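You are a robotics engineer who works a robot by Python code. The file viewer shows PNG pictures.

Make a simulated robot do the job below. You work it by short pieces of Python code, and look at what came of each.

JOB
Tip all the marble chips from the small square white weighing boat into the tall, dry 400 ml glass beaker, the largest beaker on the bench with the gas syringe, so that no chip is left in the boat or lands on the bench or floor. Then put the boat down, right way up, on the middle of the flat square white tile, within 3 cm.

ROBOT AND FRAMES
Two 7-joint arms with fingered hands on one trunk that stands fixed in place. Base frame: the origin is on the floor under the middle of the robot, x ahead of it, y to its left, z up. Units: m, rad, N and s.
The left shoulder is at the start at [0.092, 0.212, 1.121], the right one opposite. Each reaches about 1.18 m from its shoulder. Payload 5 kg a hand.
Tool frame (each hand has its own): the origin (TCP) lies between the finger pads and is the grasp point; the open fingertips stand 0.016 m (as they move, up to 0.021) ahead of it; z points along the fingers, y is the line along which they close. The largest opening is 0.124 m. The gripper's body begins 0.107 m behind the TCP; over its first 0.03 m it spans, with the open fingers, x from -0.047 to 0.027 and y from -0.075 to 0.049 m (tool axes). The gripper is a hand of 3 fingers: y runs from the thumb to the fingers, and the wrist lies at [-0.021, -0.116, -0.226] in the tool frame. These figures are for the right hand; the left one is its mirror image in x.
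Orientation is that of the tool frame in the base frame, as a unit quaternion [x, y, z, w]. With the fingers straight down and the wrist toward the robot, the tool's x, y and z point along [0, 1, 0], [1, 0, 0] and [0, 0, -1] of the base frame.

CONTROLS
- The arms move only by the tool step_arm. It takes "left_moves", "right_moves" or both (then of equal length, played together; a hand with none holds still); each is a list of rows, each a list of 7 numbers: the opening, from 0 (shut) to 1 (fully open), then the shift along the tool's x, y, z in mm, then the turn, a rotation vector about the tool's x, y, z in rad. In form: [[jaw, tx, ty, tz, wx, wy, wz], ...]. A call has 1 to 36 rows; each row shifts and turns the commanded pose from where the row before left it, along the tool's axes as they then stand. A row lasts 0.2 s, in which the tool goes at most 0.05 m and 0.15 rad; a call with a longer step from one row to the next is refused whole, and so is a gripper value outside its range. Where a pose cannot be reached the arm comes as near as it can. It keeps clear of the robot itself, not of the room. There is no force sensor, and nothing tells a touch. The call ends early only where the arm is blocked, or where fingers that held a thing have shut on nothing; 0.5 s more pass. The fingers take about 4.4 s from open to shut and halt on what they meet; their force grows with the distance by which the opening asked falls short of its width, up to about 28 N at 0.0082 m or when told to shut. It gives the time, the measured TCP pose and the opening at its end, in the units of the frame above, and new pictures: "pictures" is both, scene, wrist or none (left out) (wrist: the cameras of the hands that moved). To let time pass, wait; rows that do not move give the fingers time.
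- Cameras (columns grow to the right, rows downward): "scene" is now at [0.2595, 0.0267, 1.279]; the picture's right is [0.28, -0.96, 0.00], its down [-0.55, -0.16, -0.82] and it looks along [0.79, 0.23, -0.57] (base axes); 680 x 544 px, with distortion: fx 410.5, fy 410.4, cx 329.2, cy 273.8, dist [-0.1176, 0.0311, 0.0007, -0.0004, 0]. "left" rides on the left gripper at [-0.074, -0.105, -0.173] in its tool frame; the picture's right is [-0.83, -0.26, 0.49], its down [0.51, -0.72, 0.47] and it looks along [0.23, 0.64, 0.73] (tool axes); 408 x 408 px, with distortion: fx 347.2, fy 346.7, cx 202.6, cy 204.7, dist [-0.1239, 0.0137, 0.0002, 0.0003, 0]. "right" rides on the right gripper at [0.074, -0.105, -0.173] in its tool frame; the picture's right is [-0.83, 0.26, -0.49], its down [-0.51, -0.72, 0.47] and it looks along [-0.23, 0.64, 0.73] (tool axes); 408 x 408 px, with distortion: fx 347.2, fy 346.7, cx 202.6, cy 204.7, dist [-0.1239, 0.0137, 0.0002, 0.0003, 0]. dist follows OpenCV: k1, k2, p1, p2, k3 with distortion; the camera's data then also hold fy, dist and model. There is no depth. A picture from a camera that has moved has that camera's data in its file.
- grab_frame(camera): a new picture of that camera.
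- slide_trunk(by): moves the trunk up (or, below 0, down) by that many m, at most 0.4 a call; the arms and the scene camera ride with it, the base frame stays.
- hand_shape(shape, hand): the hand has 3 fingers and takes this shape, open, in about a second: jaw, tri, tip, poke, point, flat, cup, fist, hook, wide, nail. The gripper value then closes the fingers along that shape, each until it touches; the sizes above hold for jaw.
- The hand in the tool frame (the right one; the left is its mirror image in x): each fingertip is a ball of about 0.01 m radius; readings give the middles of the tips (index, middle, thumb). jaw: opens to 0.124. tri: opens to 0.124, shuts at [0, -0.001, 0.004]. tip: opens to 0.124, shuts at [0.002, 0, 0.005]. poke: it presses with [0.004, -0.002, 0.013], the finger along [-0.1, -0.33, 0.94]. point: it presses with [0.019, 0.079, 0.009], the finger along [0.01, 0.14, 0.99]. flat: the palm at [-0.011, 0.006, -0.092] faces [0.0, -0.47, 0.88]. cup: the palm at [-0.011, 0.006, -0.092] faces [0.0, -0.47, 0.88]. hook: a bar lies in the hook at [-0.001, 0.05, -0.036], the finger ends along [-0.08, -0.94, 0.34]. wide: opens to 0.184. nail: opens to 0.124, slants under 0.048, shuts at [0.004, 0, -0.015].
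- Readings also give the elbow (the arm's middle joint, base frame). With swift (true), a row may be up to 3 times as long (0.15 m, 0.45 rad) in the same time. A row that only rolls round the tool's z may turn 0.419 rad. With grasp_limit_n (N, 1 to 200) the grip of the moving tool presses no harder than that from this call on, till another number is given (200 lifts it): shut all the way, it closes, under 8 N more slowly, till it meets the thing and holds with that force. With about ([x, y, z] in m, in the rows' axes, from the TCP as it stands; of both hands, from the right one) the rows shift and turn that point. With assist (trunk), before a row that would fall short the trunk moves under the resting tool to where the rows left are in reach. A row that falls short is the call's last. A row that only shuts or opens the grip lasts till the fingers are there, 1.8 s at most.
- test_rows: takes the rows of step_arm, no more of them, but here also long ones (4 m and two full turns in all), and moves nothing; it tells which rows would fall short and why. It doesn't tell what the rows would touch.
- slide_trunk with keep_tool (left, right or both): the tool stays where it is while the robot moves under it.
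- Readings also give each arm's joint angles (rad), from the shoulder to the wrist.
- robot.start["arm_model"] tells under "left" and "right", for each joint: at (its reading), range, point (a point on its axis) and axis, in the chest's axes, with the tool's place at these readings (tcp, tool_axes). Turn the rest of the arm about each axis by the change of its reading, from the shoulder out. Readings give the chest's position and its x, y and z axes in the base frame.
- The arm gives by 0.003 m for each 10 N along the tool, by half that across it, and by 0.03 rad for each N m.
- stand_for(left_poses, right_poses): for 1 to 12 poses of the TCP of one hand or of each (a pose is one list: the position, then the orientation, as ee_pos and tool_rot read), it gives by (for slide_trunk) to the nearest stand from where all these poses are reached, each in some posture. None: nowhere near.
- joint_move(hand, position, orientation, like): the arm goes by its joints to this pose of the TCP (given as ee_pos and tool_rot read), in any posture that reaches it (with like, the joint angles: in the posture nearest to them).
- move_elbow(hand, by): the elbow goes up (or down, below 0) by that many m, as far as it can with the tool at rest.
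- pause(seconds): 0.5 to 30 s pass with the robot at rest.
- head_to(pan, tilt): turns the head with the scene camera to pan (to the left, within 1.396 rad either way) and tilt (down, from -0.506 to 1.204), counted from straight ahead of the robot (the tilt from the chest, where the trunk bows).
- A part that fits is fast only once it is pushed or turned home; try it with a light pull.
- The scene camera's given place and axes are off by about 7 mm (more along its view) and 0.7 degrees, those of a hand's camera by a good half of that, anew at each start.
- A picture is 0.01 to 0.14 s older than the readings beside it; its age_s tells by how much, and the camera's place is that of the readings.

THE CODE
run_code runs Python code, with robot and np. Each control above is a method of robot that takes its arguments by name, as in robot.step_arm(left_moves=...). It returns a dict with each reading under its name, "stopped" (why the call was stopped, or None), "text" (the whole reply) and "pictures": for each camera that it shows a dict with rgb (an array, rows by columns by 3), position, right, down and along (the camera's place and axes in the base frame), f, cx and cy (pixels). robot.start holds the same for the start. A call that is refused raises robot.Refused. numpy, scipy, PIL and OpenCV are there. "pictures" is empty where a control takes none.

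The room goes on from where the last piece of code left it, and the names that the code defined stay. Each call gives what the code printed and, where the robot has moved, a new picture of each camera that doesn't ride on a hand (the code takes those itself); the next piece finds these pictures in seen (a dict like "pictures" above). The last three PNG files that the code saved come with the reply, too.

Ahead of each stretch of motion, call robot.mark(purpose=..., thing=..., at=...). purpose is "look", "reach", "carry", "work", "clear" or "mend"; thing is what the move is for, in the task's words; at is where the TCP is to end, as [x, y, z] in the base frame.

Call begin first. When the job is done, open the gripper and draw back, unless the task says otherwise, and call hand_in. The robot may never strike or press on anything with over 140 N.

Request:
begin()

```text
The code runs in /workdir/runs/start0.
t: 0.0
left_ee_pos: [0.5447, 0.4398, 1.2793]
left_tool_rot: [0.708, 0.707, 0.0, 0.0]
left_grip_width: 0.1236
left_shape: jaw
left_fingertips: [[-0.0097, 0.0712, 0.0039], [0.0155, 0.0715, 0.0046], [0.0001, -0.0723, 0.002]]
left_joint angles: [2.136, 1.246, -0.52, 1.972, 1.529, -2.011, 0.607]
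left_elbow: [0.2631, 0.6629, 1.1456]
right_ee_pos: [0.6883, -0.081, 1.3174]
right_tool_rot: [0.707, 0.707, 0.0, 0.001]
right_grip_width: 0.1236
right_shape: jaw
right_fingertips: [[0.0089, 0.0713, 0.0039], [-0.0159, 0.0724, 0.0052], [0.0008, -0.0722, 0.0019]]
right_joint angles: [2.499, 0.567, -1.03, 1.74, -1.792, 1.965, -2.087]
right_elbow: [0.4817, -0.4431, 1.2749]
trunk travel left (down, up): [-0.311, 0.252]
chest position: [0.0751, 0.0001, 1.133]
chest axes: [[0.8247, 0.0, -0.5655], [0.0, 1.0, 0.0], [0.5655, 0.0, 0.8247]]
head pan, tilt: [0.284, 0.604]
at 0 s; pictures: scene
```

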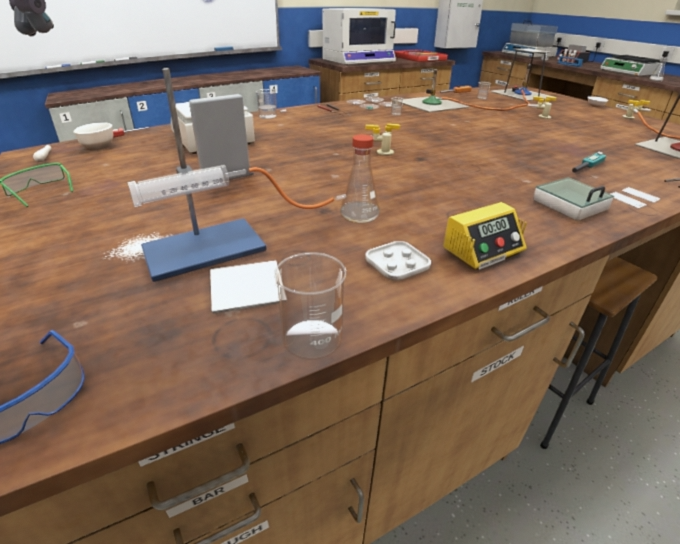

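```python
import cv2, json
from PIL import Image
print({k:(v if k not in('pictures','text') else '') for k,v in robot.start.items()})
fr={}
for c in ['scene','left','right']:
    r=robot.grab_frame(camera=c)
    fr[c]=r['pictures'][c]
    print(c,{k:v for k,v in fr[c].items() if k!='rgb'})
im=Image.fromarray(fr['scene']['rgb'])
im.crop((190,200,470,380)).resize((1400,900),Image.BICUBIC).save('a.png')
Image.fromarray(np.hstack([fr['left']['rgb'],fr['right']['rgb']])).resize((1632,816),Image.BICUBIC).save('b.png')
```

```text
{'stopped': None, 'text': '', 't': 0.0, 'left_ee_pos': [0.5447, 0.4398, 1.2793], 'left_tool_rot': [0.708, 0.707, 0.0, 0.0], 'left_grip_width': 0.1236, 'left_shape': 'jaw', 'left_fingertips': [[-0.0097, 0.0712, 0.0039], [0.0155, 0.0715, 0.0046], [0.0001, -0.0723, 0.002]], 'left_joint angles': [2.136, 1.246, -0.52, 1.972, 1.529, -2.011, 0.607], 'left_elbow': [0.2631, 0.6629, 1.1456], 'right_ee_pos': [0.6883, -0.081, 1.3174], 'right_tool_rot': [0.707, 0.707, 0.0, 0.001], 'right_grip_width': 0.1236, 'right_shape': 'jaw', 'right_fingertips': [[0.0089, 0.0713, 0.0039], [-0.0159, 0.0724, 0.0052], [0.0008, -0.0722, 0.0019]], 'right_joint angles': [2.499, 0.567, -1.03, 1.74, -1.792, 1.965, -2.087], 'right_elbow': [0.4817, -0.4431, 1.2749], 'trunk travel left (down, up)': [-0.311, 0.252], 'chest position': [0.0751, 0.0001, 1.133], 'chest axes': [[0.8247, 0.0, -0.5655], [0.0, 1.0, 0.0], [0.5655, 0.0, 0.8247]], 'head pan, tilt': [0.284, 0.604], 'pictures': '', 'arm_model': {'left': {'at': [2.13628, 1.24669, -0.52063, 1.97257, 1.52978, -2.0101, 0.60737], 'range': [[-1.15192, 2.96706], [-0.40143, 2.56563], [-2.56563, 2.56563], [0.03491, 2.51327], [-2.86234, 2.86234], [-2.00713, 2.00713], [-3.00197, 3.00197]], 'point': [[0.02, 0.1279, 0.0], [0.02, 0.2117, 0.0], [0.0586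, 0.3478, 0.0245], [0.1462, 0.6595, 0.117], [0.1306, 0.6157, 0.2552], [0.0806, 0.4605, 0.5074], [0.1327, 0.4605, 0.4899]], 'axis': [[0.0, -1.0, 0.0], [-0.5359, 0.0, 0.8443], [-0.2688, -0.948, -0.1706], [0.9609, -0.2762, 0.0207], [0.1666, 0.5165, -0.8399], [-0.1817, -0.8211, -0.541], [-0.948, 0.0, 0.3183]], 'slides': [False, False, False, False, False, False, False], 'tcp': [0.3036, 0.4392, 0.3869], 'tool_axes': [[0.0, 1.0, -0.0001], [0.8247, 0.0, 0.5655], [0.5655, -0.0001, -0.8247]]}, 'right': {'at': [2.49949, 0.56723, -1.03044, 1.73922, -1.79228, 1.96454, -2.08724], 'range': [[-1.15192, 2.96706], [-0.40143, 2.56563], [-2.56563, 2.56563], [0.03491, 2.51327], [-2.86234, 2.86234], [-2.00713, 2.00713], [-3.00197, 3.00197]], 'point': [[0.02, -0.128, 0.0], [0.02, -0.2117, 0.0], [0.0925, -0.2889, 0.0969], [0.2567, -0.4428, 0.3474], [0.2429, -0.344, 0.4537], [0.1772, -0.1029, 0.6202], [0.2294, -0.1029, 0.6027]], 'axis': [[0.0, -1.0, 0.0], [0.8008, 0.0, -0.5989], [0.5051, -0.5373, 0.6754], [-0.8523, -0.4338, 0.2922], [-0.2188, 0.8031, 0.5543], [-0.2763, 0.4938, -0.8245], [0.9482, -0.0001, -0.3178]], 'slides': [False, False, False, False, False, False, False], 'tcp': [0.4003, -0.0815, 0.4998], 'tool_axes': [[0.0, 1.0, 0.0], [0.8244, 0.0, 0.566], [0.566, -0.0001, -0.8244]]}}}
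scene {'position': array([0.2595, 0.0267, 1.279 ]), 'right': array([ 0.2809, -0.9597,  0.    ]), 'down': array([-0.5456, -0.1597, -0.8227]), 'along': array([ 0.7896,  0.2311, -0.5685]), 'f': 410.5, 'cx': 329.2, 'cy': 273.8, 'fy': 410.4, 'dist': array([-0.1176,  0.0311,  0.0007, -0.0004,  0.    ]), 'model': 'radial', 'age_s': 0.083}
left {'position': array([0.441 , 0.3666, 1.4513]), 'right': array([-0.2632, -0.8302, -0.4916]), 'down': array([-0.7212,  0.5076, -0.4713]), 'along': array([ 0.6407,  0.2305, -0.7323]), 'f': 347.2, 'cx': 202.6, 'cy': 204.7, 'fy': 346.7, 'dist': array([-0.1239,  0.0137,  0.0002,  0.0003,  0.    ]), 'model': 'radial', 'age_s': 0.081}
right {'position': array([ 0.5832, -0.0074,  1.4911]), 'right': array([ 0.2629, -0.8299,  0.4921]), 'down': array([-0.7208, -0.508 , -0.4717]), 'along': array([ 0.6414, -0.2308, -0.7317]), 'f': 347.2, 'cx': 202.6, 'cy': 204.7, 'fy': 346.7, 'dist': array([-0.1239,  0.0137,  0.0002,  0.0003,  0.    ]), 'model': 'radial', 'age_s': 0.089}
at 0 s; pictures: a.png, b.png
```

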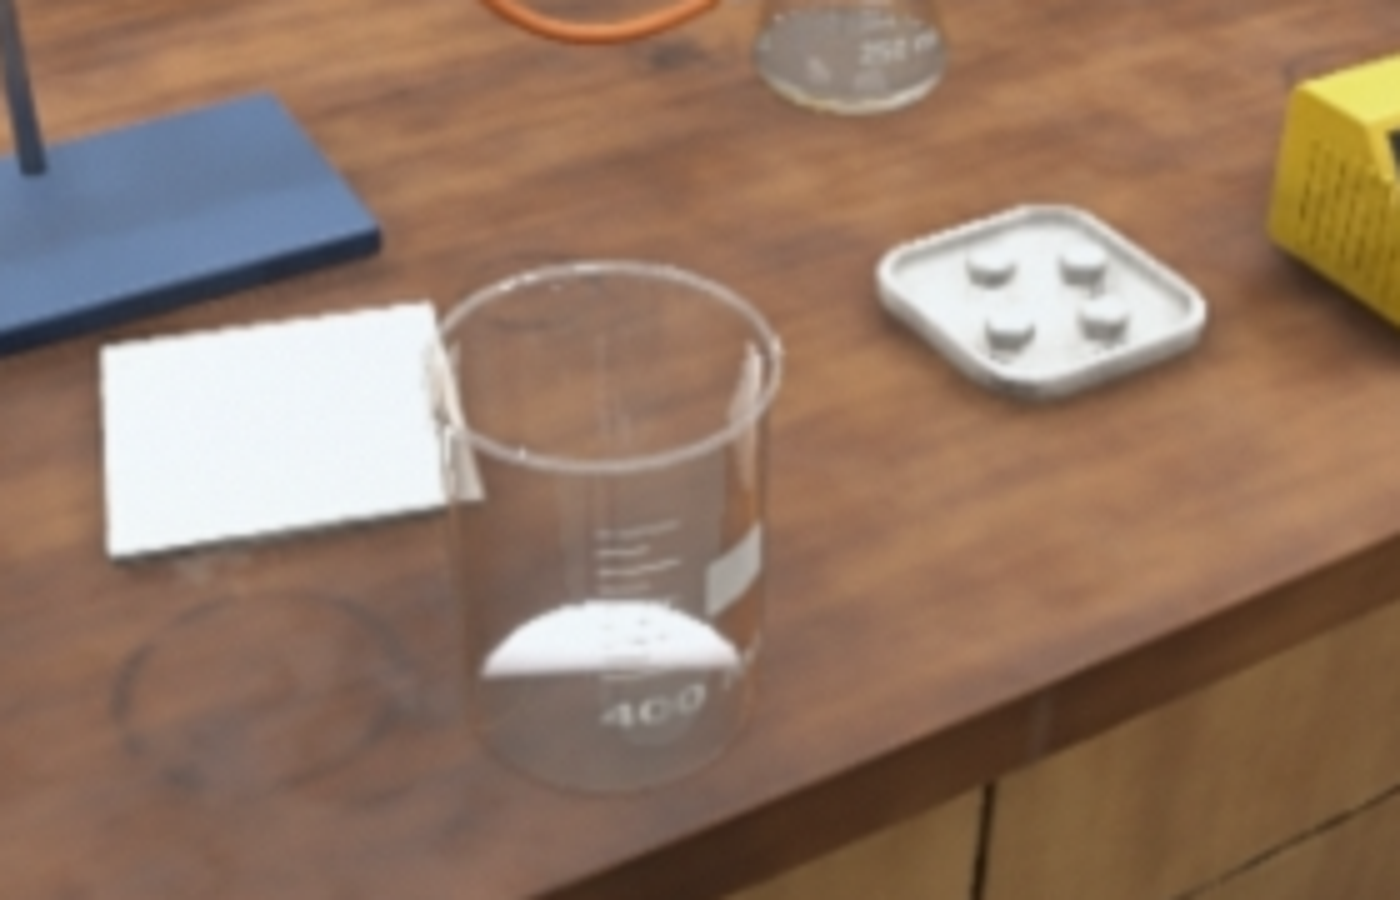

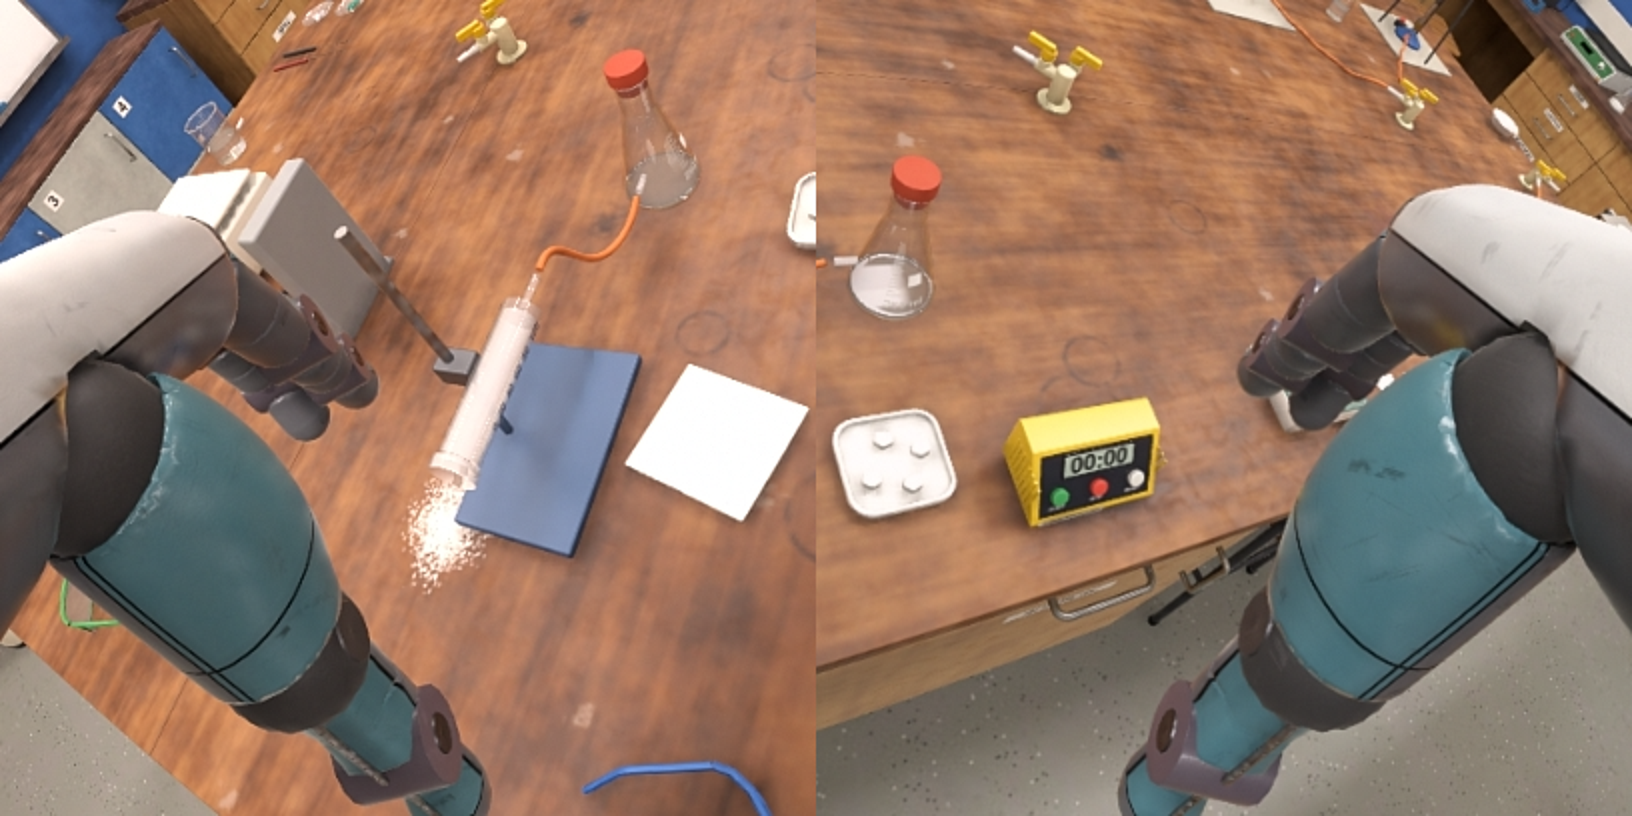

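```python
from scipy.spatial.transform import Rotation as R, Slerp
def KD(p): return np.array([[p['f'],0,p['cx']],[0,p.get('fy',p['f']),p['cy']],[0,0,1.]]), np.array(p['dist'],float)
def ray(p,uv):
    K,D=KD(p)
    x,y=cv2.undistortPointsIter(np.array([[uv]],float),K,D,None,None,(3,100,1e-10))[0,0]
    d=p['right']*x+p['down']*y+p['along']
    return np.array(p['position']),d/np.linalg.norm(d)
def onz(p,uv,z):
    o,d=ray(p,uv); return o+d*(z-o[2])/d[2]
def proj(p,X):
    X=np.atleast_2d(np.array(X,float)); K,D=KD(p)
    M=np.array([p['right'],p['down'],p['along']])
    Xc=(X-p['position'])@M.T
    return cv2.projectPoints(Xc,np.zeros(3),np.zeros(3),K,D)[0][:,0]
def tri(obs):
    A=np.zeros((3,3));b=np.zeros(3);rs=[]
    for p,uv in obs:
        o,d=ray(p,uv);M=np.eye(3)-np.outer(d,d);A+=M;b+=M@o;rs.append((o,M))
    X=np.linalg.solve(A,b)
    return X,[round(float(np.linalg.norm(M@(X-o))),4) for o,M in rs]
def zoom(p,box,s,name):
    Image.fromarray(p['rgb']).crop(box).resize(((box[2]-box[0])*s,(box[3]-box[1])*s),Image.BICUBIC).save(name)
def unz(box,s,uv): return (box[0]+(uv[0]+.5)/s-.5, box[1]+(uv[1]+.5)/s-.5)
np.set_printoptions(precision=4,suppress=True)
zoom(fr['scene'],(355,230,445,290),12,'a.png')
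zoom(fr['right'],(0,190,90,270),12,'b.png')
zoom(fr['left'],(300,170,408,270),9,'c.png')
```

```text
at 0 s; pictures: a.png, b.png, c.png
```

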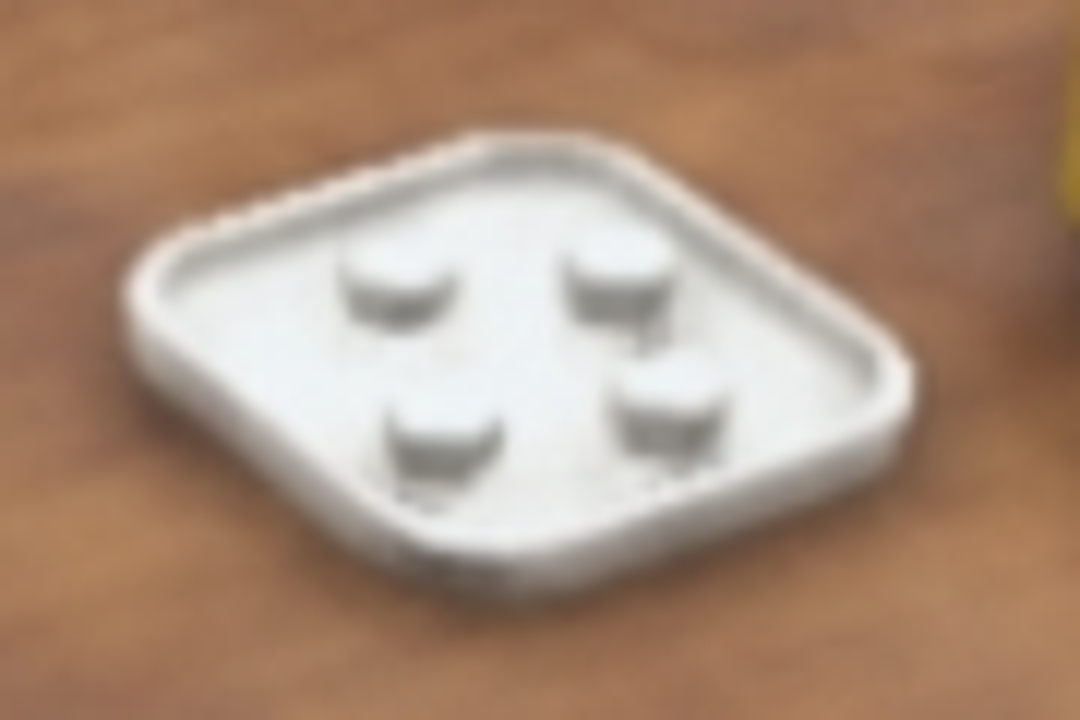

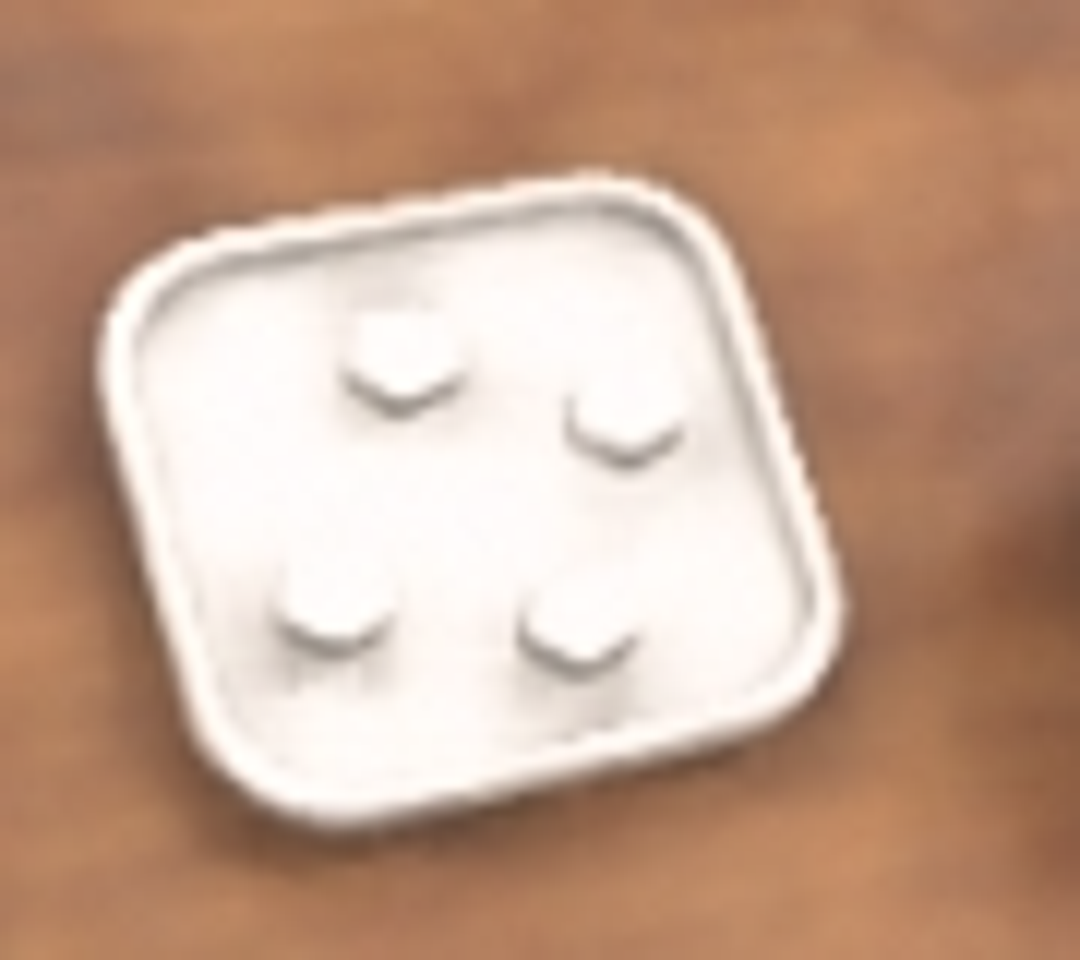

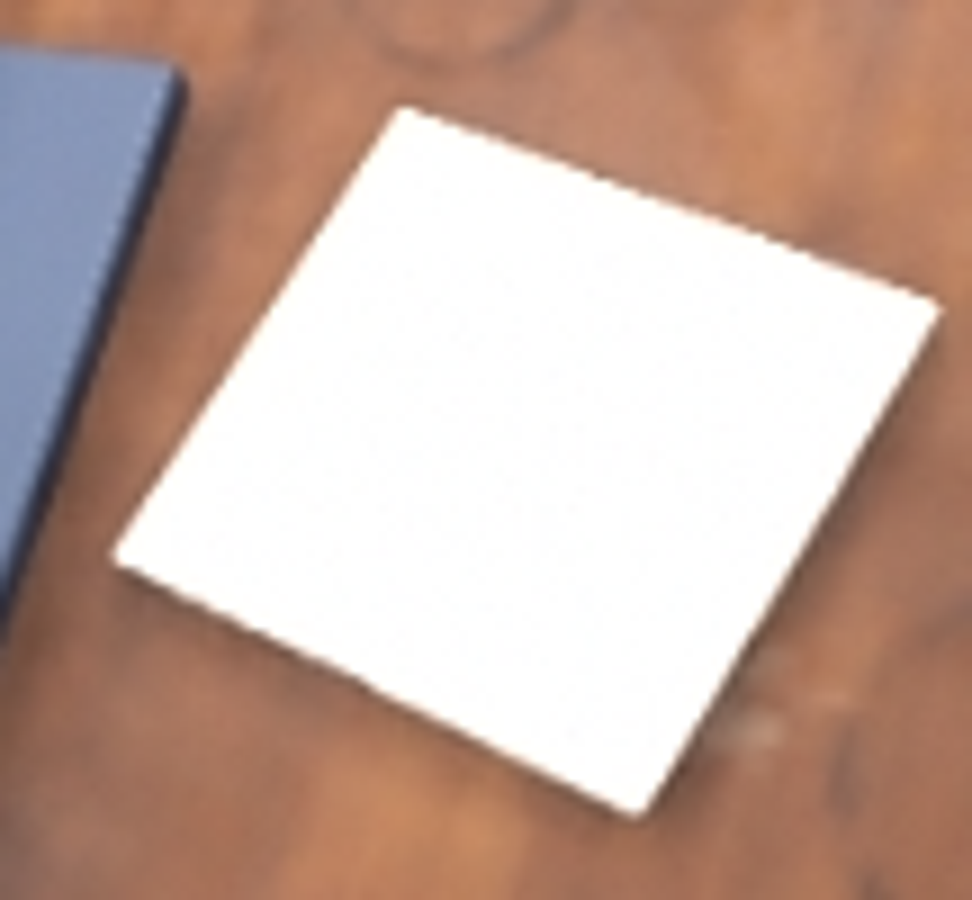

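```python
S,L,Rr=fr['scene'],fr['left'],fr['right']
bs=(355,230,445,290);br=(0,190,90,270);bl=(300,170,408,270);b0=(190,200,470,380)
for a,b in [((395,258),(402,350)),((620,255),(625,402)),((442,405),(335,592)),((668,385),(578,610))]:
    print('chip',tri([(S,unz(bs,12,a)),(Rr,unz(br,12,b))]))
for a,b in [((101,347),(110,556)),((431,301),(402,104)),((109,557),(640,821))]:
    print('tile',tri([(S,unz(b0,5,a)),(L,unz(bl,9,b))]))
print('stand',tri([(S,unz(b0,5,(380,230))),(L,unz(bl,9,(176,63)))]))
print('stopper',tri([(S,(362.5,138)),(L,(312.5,33)),(Rr,((916-816)/2,86))]))
print('tap base',tri([(S,(385,152)),(L,(255,26)),(Rr,((1054-816)/2,50))]))
print('red button',tri([(S,(500.5,242.5)),(Rr,((1100-816)/2,244))]))
```

```text
chip (array([0.8604, 0.0939, 0.9131]), [0.005, 0.005])
chip (array([0.8705, 0.0634, 0.9131]), [0.0047, 0.0047])
chip (array([0.8231, 0.0815, 0.9139]), [0.0048, 0.0048])
chip (array([0.8388, 0.0526, 0.9128]), [0.0048, 0.0048])
tile (array([0.7356, 0.37  , 0.9064]), [0.0002, 0.0002])
tile (array([0.7909, 0.2758, 0.9068]), [0.0, 0.0])
tile (array([0.6421, 0.3146, 0.9044]), [0.0003, 0.0003])
stand (array([0.8236, 0.3079, 0.9111]), [0.0005, 0.0005])
stopper (array([1.0098, 0.1783, 1.0564]), [0.0041, 0.0034, 0.004])
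tap base (array([1.4282, 0.1946, 0.8978]), [0.006, 0.0038, 0.006])
red button (array([ 0.9117, -0.0929,  0.9337]), [0.006, 0.006])
at 0 s; pictures: none, as the robot has not moved
```

```python
for z in [0.912,0.916]:
  print(z)
  for uv in [(225,232),(560,175),(735,240),(840,570),(780,705),(380,805),(195,720),(100,400)]:
    print('R',onz(Rr,unz(br,12,uv),z))
  for uv in [(190,225),(470,135),(630,155),(885,335),(870,440),(590,540),(380,520),(140,330)]:
    print('S',onz(S,unz(bs,12,uv),z))
for uv in [(110,556),(402,104),(944,308),(640,821)]: print('tile',onz(L,unz(bl,9,uv),.906))
for uv in [(0,495),(200,415),(380,342),(680,217)]: print('edge',onz(S,uv,.90))
for uv in [(444,247),(476,270),(526,249)]: print('timer',onz(S,uv,.90))
zoom(S,(265,240,360,370),9,'a.png')
```

```text
0.912
R [0.8631 0.1191 0.912 ]
R [0.898  0.0856 0.912 ]
R [0.9031 0.0591 0.912 ]
R [0.8641 0.0197 0.912 ]
R [0.841  0.0168 0.912 ]
R [0.7998 0.0555 0.912 ]
R [0.7978 0.0823 0.912 ]
R [0.8315 0.1184 0.912 ]
S [0.8639 0.1293 0.912 ]
S [0.9013 0.0944 0.912 ]
S [0.9023 0.0706 0.912 ]
S [0.8625 0.0295 0.912 ]
S [0.8349 0.0292 0.912 ]
S [0.8002 0.0627 0.912 ]
S [0.797  0.0901 0.912 ]
S [0.834  0.1303 0.912 ]
0.916
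R [0.8611 0.1182 0.916 ]
R [0.8958 0.085  0.916 ]
R [0.9009 0.0587 0.916 ]
R [0.8621 0.0196 0.916 ]
R [0.8392 0.0166 0.916 ]
R [0.7983 0.0551 0.916 ]
R [0.7964 0.0817 0.916 ]
R [0.8297 0.1175 0.916 ]
S [0.8573 0.1282 0.916 ]
S [0.8943 0.0936 0.916 ]
S [0.8953 0.0701 0.916 ]
S [0.8559 0.0295 0.916 ]
S [0.8286 0.0291 0.916 ]
S [0.7944 0.0623 0.916 ]
S [0.7912 0.0894 0.916 ]
S [0.8277 0.1292 0.916 ]
tile [0.736  0.3699 0.906 ]
tile [0.7914 0.2757 0.906 ]
tile [0.6967 0.2207 0.906 ]
tile [0.6413 0.3149 0.906 ]
edge [0.3379 0.3796 0.9   ]
edge [0.4832 0.2405 0.9   ]
edge [0.6533 0.0724 0.9   ]
edge [ 1.2268 -0.5173  0.9   ]
timer [0.9266 0.005  0.9   ]
timer [ 0.8657 -0.0517  0.9   ]
timer [ 0.9645 -0.1435  0.9   ]
at 0 s; pictures: a.png
```

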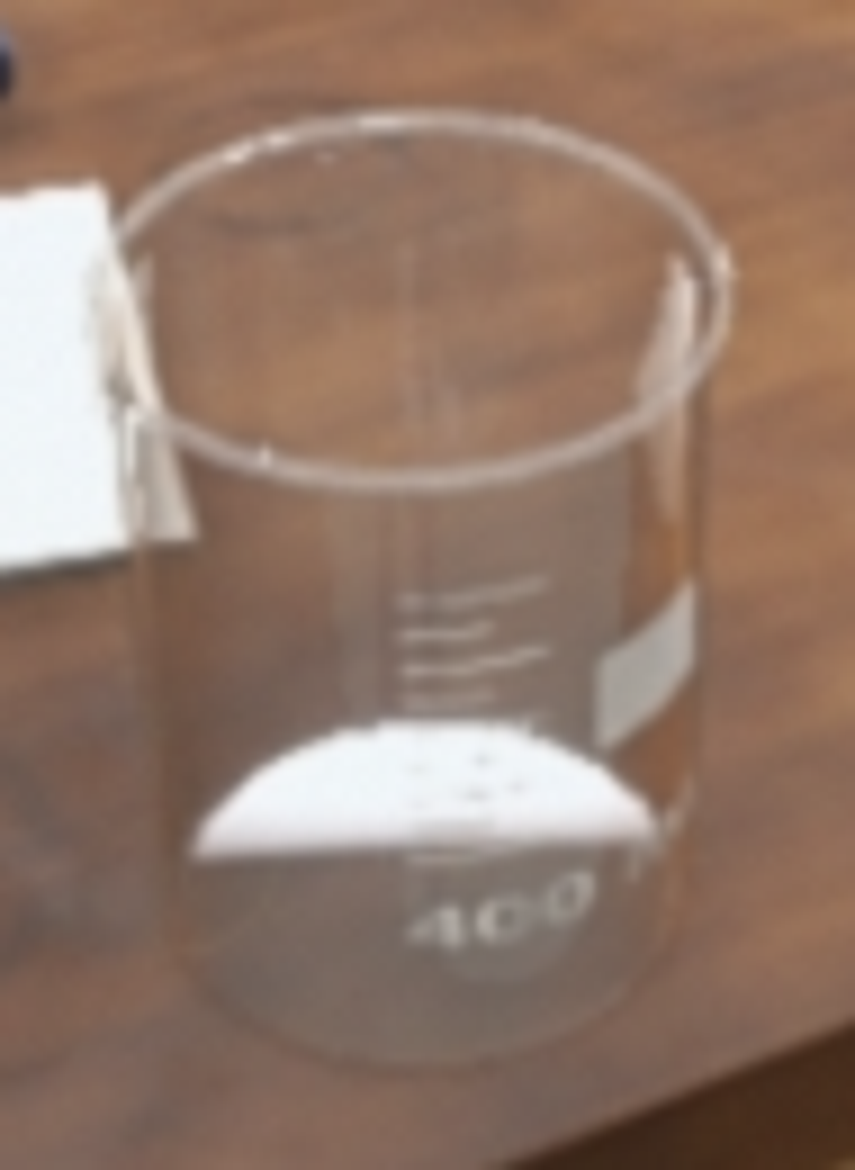

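```python
from scipy.optimize import least_squares
bb=(265,240,360,370)
rim=[(130,232),(232,155),(380,121),(530,128),(650,180),(725,290),(690,375),(600,440),(420,480),(265,462),(175,425)]
base=[(195,850),(280,755),(420,718),(560,750),(650,820),(640,975),(550,1040),(420,1066),(300,1045),(200,980)]
def circ(p,pts,z):
    P=np.array([onz(p,u,z)[:2] for u in pts])
    r=least_squares(lambda q:np.linalg.norm(P-q[:2],axis=1)-q[2],[*P.mean(0),.04])
    return r.x,np.abs(r.fun).max()
print(circ(S,[unz(bb,9,u) for u in base],.901))
for z in [1.0,1.005,1.01,1.015,1.02]: print(z,circ(S,[unz(bb,9,u) for u in rim],z))
```

```text
(array([0.6347, 0.1606, 0.0365]), np.float64(0.0012402067339786008))
1.0 (array([0.6454, 0.1634, 0.0423]), np.float64(0.0009779881177474498))
1.005 (array([0.6385, 0.161 , 0.0416]), np.float64(0.0009604614480258622))
1.01 (array([0.6316, 0.1585, 0.0408]), np.float64(0.0009429347783104988))
1.015 (array([0.6247, 0.1561, 0.0401]), np.float64(0.0009254081084486138))
1.02 (array([0.6178, 0.1536, 0.0393]), np.float64(0.000907881438709908))
at 0 s; pictures: none, as the robot has not moved
```

```python
R0=R.from_matrix(np.array([[0,1,0],[1,0,0],[0,0,-1.]]).T)
def Rz(a): return R.from_rotvec([0,0,np.radians(a)])
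def rows_from(p0,r0,poses):
    rows=[];p,r=np.array(p0,float),r0
    for (j,p1,r1) in poses:
        t=r.inv().apply(np.array(p1)-p)*1000;w=(r.inv()*r1).as_rotvec()
        rows.append([float(j),*map(float,t),*map(float,w)]);p,r=np.array(p1,float),r1
    return rows
cur_p=np.array(robot.start['right_ee_pos']);cur_r=R.from_quat(robot.start['right_tool_rot'])
print('syringe',tri([(S,(134,193)),(L,(226,235))]),tri([(S,(227,175)),(L,(260,154))]),'rod top',tri([(S,(166.5,69)),(L,(171.5,117))]))
def pour_pose(th,yaw,lip):
    # tip toward tool -x
    r=Rz(yaw)*R.from_rotvec([np.radians(th),0,0])*R0
    return np.array(lip)-r.apply([-0.0575,0,0.008]),r
for yaw in [0,-15,-30]:
    P=[(1,[.85,.074,1.0],R0),(1,[.85,.074,.916],R0),(1,[.85,.074,1.04],R0)]
    for th in [0,20,40,60,80,100,110,120,130,140,100,60,20]:
        P.append((1,*pour_pose(th,yaw,[.635,.165,1.02])))
    P+=[(1,[.716,.295,1.04],Rz(-15)*R0),(1,[.716,.295,.922],Rz(-15)*R0)]
    t=robot.test_rows(right_moves=rows_from(cur_p,cur_r,P));print(yaw,t['text'])
print(pour_pose(125,-15,[.635,.165,1.02])[1].as_matrix())
```

```text
syringe (array([0.7323, 0.481 , 1.0307]), [0.0006, 0.0006]) (array([0.8408, 0.3766, 1.0281]), [0.0002, 0.0002]) rod top (array([0.8205, 0.4449, 1.1981]), [0.0006, 0.0006])
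0 every row is in reach
right fingertips at the last pose, as now bent (base frame): [[0.787, 0.285, 0.919], [0.781, 0.261, 0.918], [0.646, 0.313, 0.921]]
-15 right hand would fall short: row 8, 9, 10, 11, 12, 13, 14, 15 (row 8: joint 5 at its end (1 is at the shoulder); short by 0.005 m and 0.105 rad; another posture of the arm reaches the last pose; with assist the robot looks for a place from which the rows are in reach)
right fingertips at the last pose, as now bent (base frame): [[0.787, 0.285, 0.919], [0.781, 0.261, 0.918], [0.646, 0.313, 0.921]]
-30 right hand would fall short: row 9, 10, 11, 12, 13, 14, 15 (row 9: joint 1, 5 at its end (1 is at the shoulder); short by 0.021 m and 0.384 rad; another posture of the arm reaches the last pose; with assist the robot looks for a place from which the rows are in reach)
right fingertips at the last pose, as now bent (base frame): [[0.787, 0.285, 0.919], [0.781, 0.261, 0.918], [0.646, 0.313, 0.921]]
[[-0.1485  0.9659  0.212 ]
 [-0.554  -0.2588  0.7912]
 [ 0.8192  0.      0.5736]]
at 0 s; pictures: scene
```

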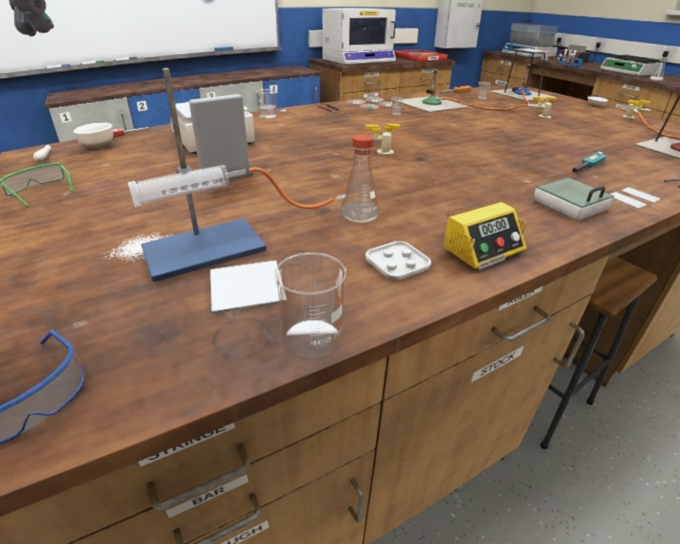

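```python
AM=robot.start['arm_model']['right']
ch_p=np.array(robot.start['chest position']);ch_R=np.array(robot.start['chest axes']).T
def fk(q,ch_p=ch_p,ch_R=ch_R):
    Rm=np.eye(3);t=np.zeros(3);pts=[]
    for i in range(7):
        p=np.array(AM['point'][i]);a=np.array(AM['axis'][i]);a/=np.linalg.norm(a)
        pts.append(ch_p+ch_R@(Rm@p+t))
        Ri=R.from_rotvec(a*(q[i]-AM['at'][i])).as_matrix()
        t=Rm@(p-Ri@p)+t;Rm=Rm@Ri
    return ch_p+ch_R@(Rm@np.array(AM['tcp'])+t),R.from_matrix(ch_R@Rm@np.array(AM['tool_axes']).T),np.array(pts)
q0=np.array(AM['at']);rg=np.array(AM['range'])
print(fk(q0)[0],fk(q0)[1].as_quat(),fk(q0)[2])
def ik(p,r,qi,w=1e-3):
    def f(q):
        a,b,_=fk(q);return np.r_[a-p,0.3*(b*r.inv()).as_rotvec(),w*(q-qi)]
    s=least_squares(f,np.clip(qi,rg[:,0]+1e-3,rg[:,1]-1e-3),bounds=(rg[:,0],rg[:,1]))
    return s.x,np.linalg.norm(s.fun[:6])
for yaw in [15,0,-15]:
    q=q0.copy();print('yaw',yaw)
    P=[([.85,.074,1.0],R0),([.85,.074,.916],R0),([.85,.074,1.04],R0)]+[pour_pose(th,yaw,[.635,.165,1.02]) for th in [0,20,40,60,80,100,120,140]]
    for p,r in P:
        q,e=ik(np.array(p),r,q);pts=fk(q)[2]
        print(q.round(2),round(e,4),'elbow',pts[3].round(2),'wrist',pts[5].round(2),pts[6].round(2))
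```

```text
[ 0.6879 -0.0814  1.3188] [0.7071 0.7071 0.0002 0.0002] [[ 0.0916 -0.1279  1.1217]
 [ 0.0916 -0.2116  1.1217]
 [ 0.2062 -0.2888  1.1606]
 [ 0.4833 -0.4427  1.2743]
 [ 0.532  -0.3439  1.3698]
 [ 0.572  -0.1028  1.5443]
 [ 0.6051 -0.1028  1.5003]]
yaw 15
[ 2.15  0.34 -1.32  1.57 -2.2   1.56 -1.99] 0.0 elbow [ 0.55 -0.34  1.12] wrist [0.73 0.05 1.23] [0.77 0.05 1.18]
[ 2.06  0.36 -1.37  1.59 -2.28  1.49 -1.95] 0.0 elbow [ 0.55 -0.34  1.08] wrist [0.73 0.05 1.14] [0.77 0.05 1.1 ]
[ 2.19  0.33 -1.29  1.54 -2.16  1.6  -2.02] 0.0 elbow [ 0.56 -0.33  1.14] wrist [0.73 0.05 1.27] [0.77 0.05 1.22]
[ 2.19  0.16 -1.3   1.93 -2.11  1.74 -1.76] 0.0 elbow [ 0.57 -0.25  1.14] wrist [0.51 0.17 1.25] [0.55 0.18 1.21]
[ 2.05  0.29 -1.15  2.02 -2.11  1.55 -1.69] 0.0 elbow [ 0.56 -0.32  1.08] wrist [0.54 0.09 1.25] [0.56 0.11 1.21]
[ 1.87  0.4  -1.01  2.09 -2.11  1.31 -1.63] 0.0 elbow [ 0.53 -0.37  1.01] wrist [0.55 0.02 1.22] [0.58 0.05 1.19]
[ 1.66  0.48 -0.88  2.13 -2.11  1.04 -1.6 ] 0.0 elbow [ 0.49 -0.41  0.93] wrist [ 0.57 -0.04  1.17] [0.59 0.   1.15]
[ 1.44  0.5  -0.77  2.14 -2.07  0.76 -1.6 ] 0.0 elbow [ 0.43 -0.42  0.85] wrist [ 0.58 -0.08  1.1 ] [ 0.6  -0.03  1.09]
[ 1.25  0.49 -0.72  2.11 -1.95  0.44 -1.67] 0.0 elbow [ 0.38 -0.42  0.79] wrist [ 0.58 -0.09  1.01] [ 0.61 -0.04  1.02]
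[ 1.    0.3  -0.56  2.05 -1.53  0.35 -2.12] 0.0 elbow [ 0.3  -0.33  0.71] wrist [ 0.58 -0.08  0.93] [ 0.6  -0.03  0.96]
[ 0.76 -0.05 -0.35  1.97 -1.21  0.5  -2.51] 0.0 elbow [ 0.2  -0.17  0.66] wrist [ 0.57 -0.04  0.86] [ 0.59 -0.    0.9 ]
yaw 0
[ 2.15  0.34 -1.32  1.57 -2.2   1.56 -1.99] 0.0 elbow [ 0.55 -0.34  1.12] wrist [0.73 0.05 1.23] [0.77 0.05 1.18]
[ 2.06  0.36 -1.37  1.59 -2.28  1.49 -1.95] 0.0 elbow [ 0.55 -0.34  1.08] wrist [0.73 0.05 1.14] [0.77 0.05 1.1 ]
[ 2.19  0.33 -1.29  1.54 -2.16  1.6  -2.02] 0.0 elbow [ 0.56 -0.33  1.14] wrist [0.73 0.05 1.27] [0.77 0.05 1.22]
[ 2.2   0.1  -1.31  1.86 -2.14  1.89 -1.56] 0.0 elbow [ 0.57 -0.22  1.14] wrist [0.52 0.2  1.25] [0.55 0.2  1.21]
[ 2.07  0.24 -1.18  2.01 -2.21  1.7  -1.44] 0.0 elbow [ 0.56 -0.29  1.09] wrist [0.52 0.12 1.25] [0.55 0.13 1.21]
[ 1.91  0.36 -1.06  2.14 -2.3   1.48 -1.34] 0.0 elbow [ 0.54 -0.35  1.02] wrist [0.52 0.04 1.22] [0.55 0.07 1.19]
[ 1.69  0.45 -0.94  2.23 -2.43  1.21 -1.25] 0.0 elbow [ 0.49 -0.4   0.94] wrist [ 0.52 -0.02  1.17] [0.55 0.02 1.15]
[ 1.43  0.49 -0.82  2.27 -2.57  0.9  -1.17] 0.0 elbow [ 0.43 -0.41  0.85] wrist [ 0.52 -0.06  1.1 ] [ 0.55 -0.02  1.09]
[ 1.15  0.42 -0.7   2.25 -2.69  0.58 -1.13] 0.0 elbow [ 0.35 -0.39  0.76] wrist [ 0.52 -0.07  1.01] [ 0.55 -0.03  1.02]
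[ 0.93  0.3  -0.61  2.17 -2.73  0.24 -1.12] 0.0 elbow [ 0.27 -0.33  0.69] wrist [ 0.52 -0.06  0.93] [ 0.55 -0.02  0.96]
[ 0.81  0.16 -0.6   2.06 -2.71 -0.11 -1.1 ] 0.0 elbow [ 0.22 -0.27  0.66] wrist [ 0.52 -0.01  0.86] [0.55 0.02 0.9 ]
yaw -15
[ 2.15  0.34 -1.32  1.57 -2.2   1.56 -1.99] 0.0 elbow [ 0.55 -0.34  1.12] wrist [0.73 0.05 1.23] [0.77 0.05 1.18]
[ 2.06  0.36 -1.37  1.59 -2.28  1.49 -1.95] 0.0 elbow [ 0.55 -0.34  1.08] wrist [0.73 0.05 1.14] [0.77 0.05 1.1 ]
[ 2.19  0.33 -1.29  1.54 -2.16  1.6  -2.02] 0.0 elbow [ 0.56 -0.33  1.14] wrist [0.73 0.05 1.27] [0.77 0.05 1.22]
[ 2.22  0.05 -1.34  1.77 -2.12  2.01 -1.36] 0.0 elbow [ 0.57 -0.2   1.15] wrist [0.53 0.23 1.25] [0.56 0.22 1.21]
[ 2.12  0.18 -1.23  1.97 -2.24  1.85 -1.2 ] 0.0 elbow [ 0.57 -0.27  1.11] wrist [0.51 0.15 1.25] [0.55 0.16 1.21]
[ 1.99  0.31 -1.15  2.15 -2.42  1.66 -1.06] 0.0 elbow [ 0.55 -0.33  1.05] wrist [0.49 0.08 1.22] [0.53 0.1  1.19]
[ 1.8   0.42 -1.09  2.28 -2.65  1.43 -0.92] 0.0 elbow [ 0.52 -0.38  0.97] wrist [0.48 0.02 1.17] [0.52 0.05 1.15]
[ 1.22  0.21 -0.65  2.35 -2.86  1.24 -1.28] 0.0115 elbow [ 0.39 -0.29  0.75] wrist [ 0.47 -0.03  1.1 ] [0.52 0.   1.09]
[ 0.8  -0.12 -0.43  2.34 -2.86  0.88 -1.64] 0.0 elbow [ 0.22 -0.14  0.66] wrist [ 0.46 -0.03  1.01] [0.51 0.   1.02]
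[ 0.66 -0.1  -0.44  2.25 -2.74  0.4  -1.61] 0.0 elbow [ 0.15 -0.15  0.65] wrist [ 0.47 -0.02  0.93] [0.51 0.01 0.96]
[ 0.63 -0.07 -0.52  2.1  -2.66 -0.08 -1.51] 0.0 elbow [ 0.14 -0.16  0.65] wrist [0.48 0.02 0.86] [0.52 0.04 0.9 ]
at 0 s; pictures: none, as the robot has not moved
```

```python
def ease(n):
    s=np.arange(1,n+1)/n; return s*s*(3-2*s)
def bez(P,s):
    P=[np.array(p,float) for p in P]
    while len(P)>1: P=[a+(b-a)*s for a,b in zip(P[:-1],P[1:])]
    return P[0]
log=[]
def go(poses,**kw):
    global cur_p,cur_r,last
    rows=rows_from(cur_p,cur_r,poses)
    last=robot.step_arm(right_moves=rows,pictures='both',**kw)
    cur_p,cur_r=np.array(poses[-1][1],float),poses[-1][2]
    log.append(last)
    print('stopped',last['stopped'],'t',last['t'])
    print('cmd',cur_p,'meas',last['right_ee_pos'],'rot err',(R.from_quat(last['right_tool_rot'])*cur_r.inv()).as_rotvec())
    print('w',last['right_grip_width'],'tips',last['right_fingertips'],'q',last['right_joint angles'],'elbow',last['right_elbow'],'chest',last['chest position'])
    return last
tgt=[.85,.072,1.03]
robot.mark(purpose='reach',thing='weighing boat',at=[.85,.073,.917])
r1=go([(1,bez([cur_p,[.84,.062,1.17],tgt],s),R0) for s in ease(13)])
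W1=r1['pictures']['right'];S1=r1['pictures']['scene']
zoom(W1,(0,0,408,408),3,'a.png')
```

```text
stopped None t 3.1
cmd [0.85  0.072 1.03 ] meas [0.8497, 0.073, 1.0312] rot err [-0.0014 -0.0014  0.    ]
w 0.1237 tips [[0.0089, 0.0713, 0.0039], [-0.0159, 0.0724, 0.0052], [0.0008, -0.0722, 0.0019]] q [2.264, 0.351, -1.412, 1.555, -2.087, 1.518, -1.965] elbow [0.5512, -0.3445, 1.1687] chest [0.0753, -0.0003, 1.1328]
at 3 s; pictures: scene, a.png
```

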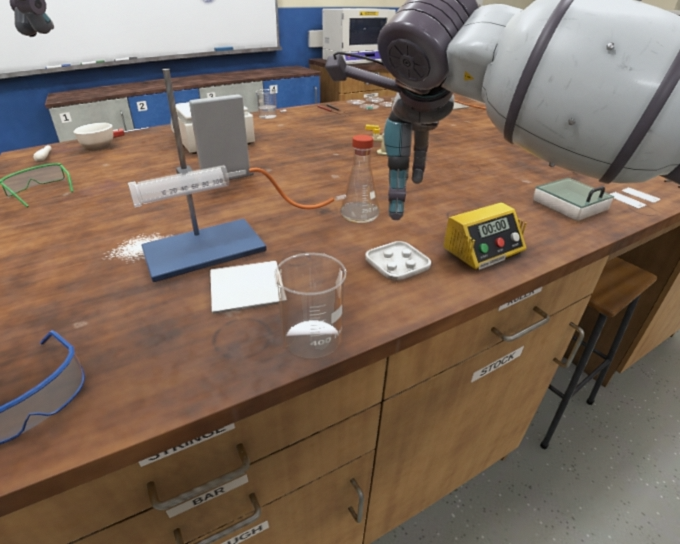

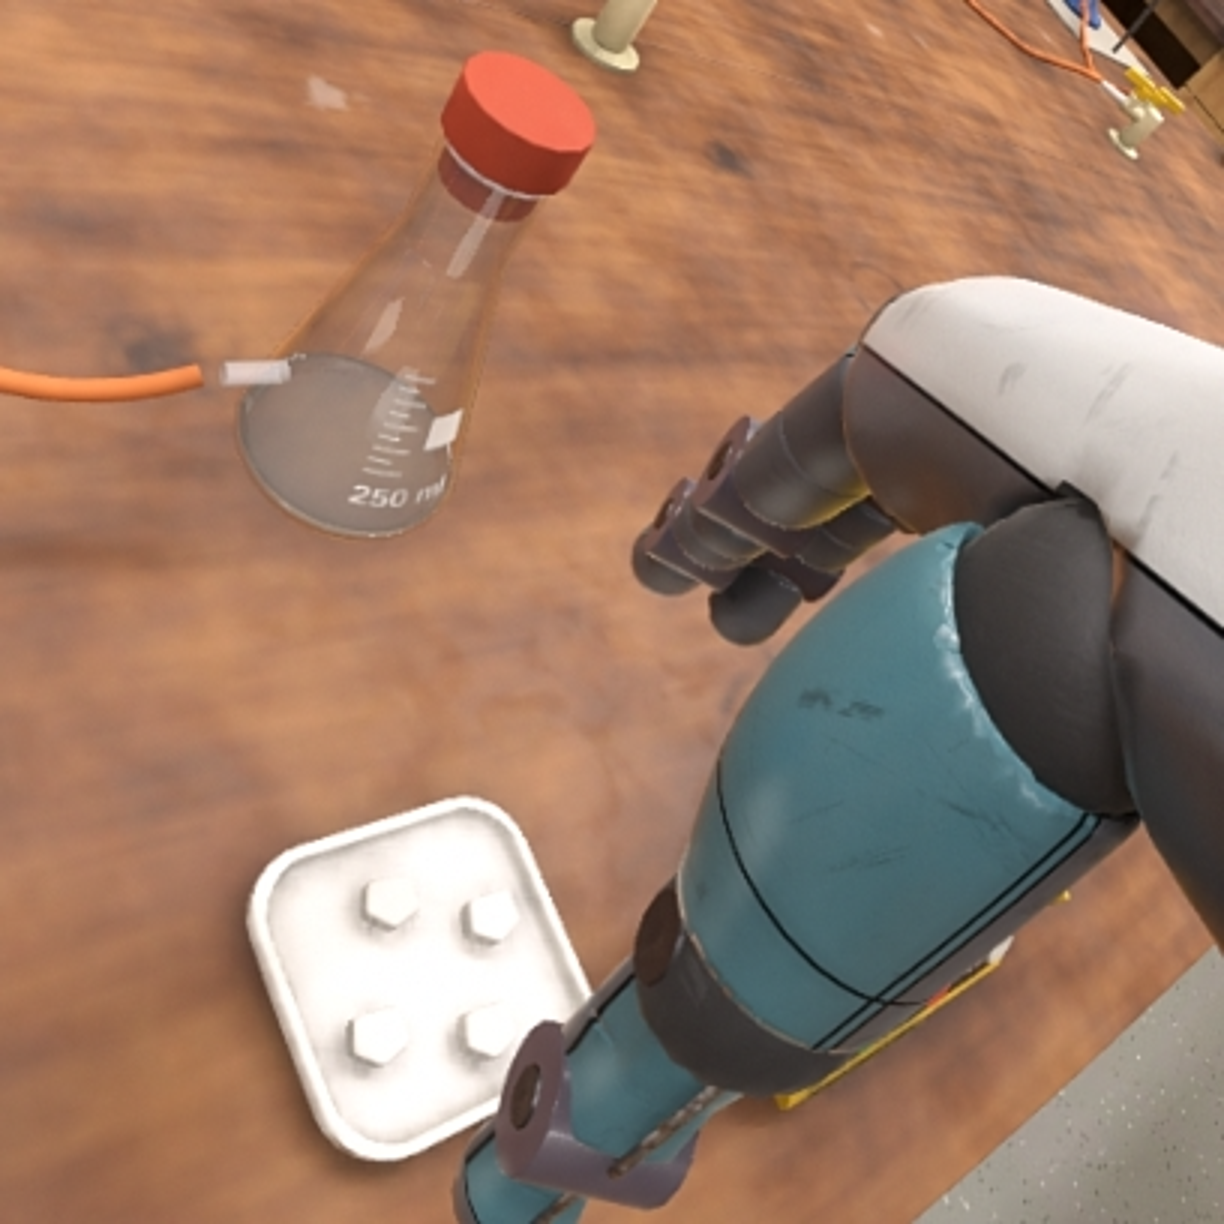

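```python
def tips_base(r):
    return np.array(r['right_ee_pos'])+R.from_quat(r['right_tool_rot']).apply(np.array(r['right_fingertips']))
def avg(cam,n=6):
    ps=[robot.grab_frame(camera=cam)['pictures'][cam] for _ in range(n)]
    p=dict(ps[0]);p['rgb']=np.mean([q['rgb'].astype(float) for q in ps],0).round().astype(np.uint8);return p
def overlay(p,box,s,name,circles=(),curves=()):
    im=np.array(Image.fromarray(p['rgb']).crop(box).resize(((box[2]-box[0])*s,(box[3]-box[1])*s),Image.BICUBIC))
    z=lambda uv:((uv-np.array(box[:2])+.5)*s-.5)
    for X,rad in circles:
        c=z(proj(p,X)[0]);d=(X-p['position'])@p['along']
        cv2.circle(im,tuple(int(round(v)) for v in c),int(rad/d*p['f']*s),(0,255,0),1)
    for C in curves:
        cv2.polylines(im,[z(proj(p,C)).round().astype(np.int32)],True,(255,0,0),1)
    Image.fromarray(im).save(name)
T=tips_base(r1);print(T)
overlay(S1,(370,140,450,230),11,'a.png',[(t,.01) for t in T])
overlay(W1,(195,150,295,230),10,'b.png',[(t,.01) for t in T])
zoom(W1,(70,255,210,400),7,'c.png')
```

```text
[[0.921  0.0819 1.0274]
 [0.9221 0.0571 1.0261]
 [0.7775 0.0738 1.0292]]
at 3 s; pictures: a.png, b.png, c.png
```

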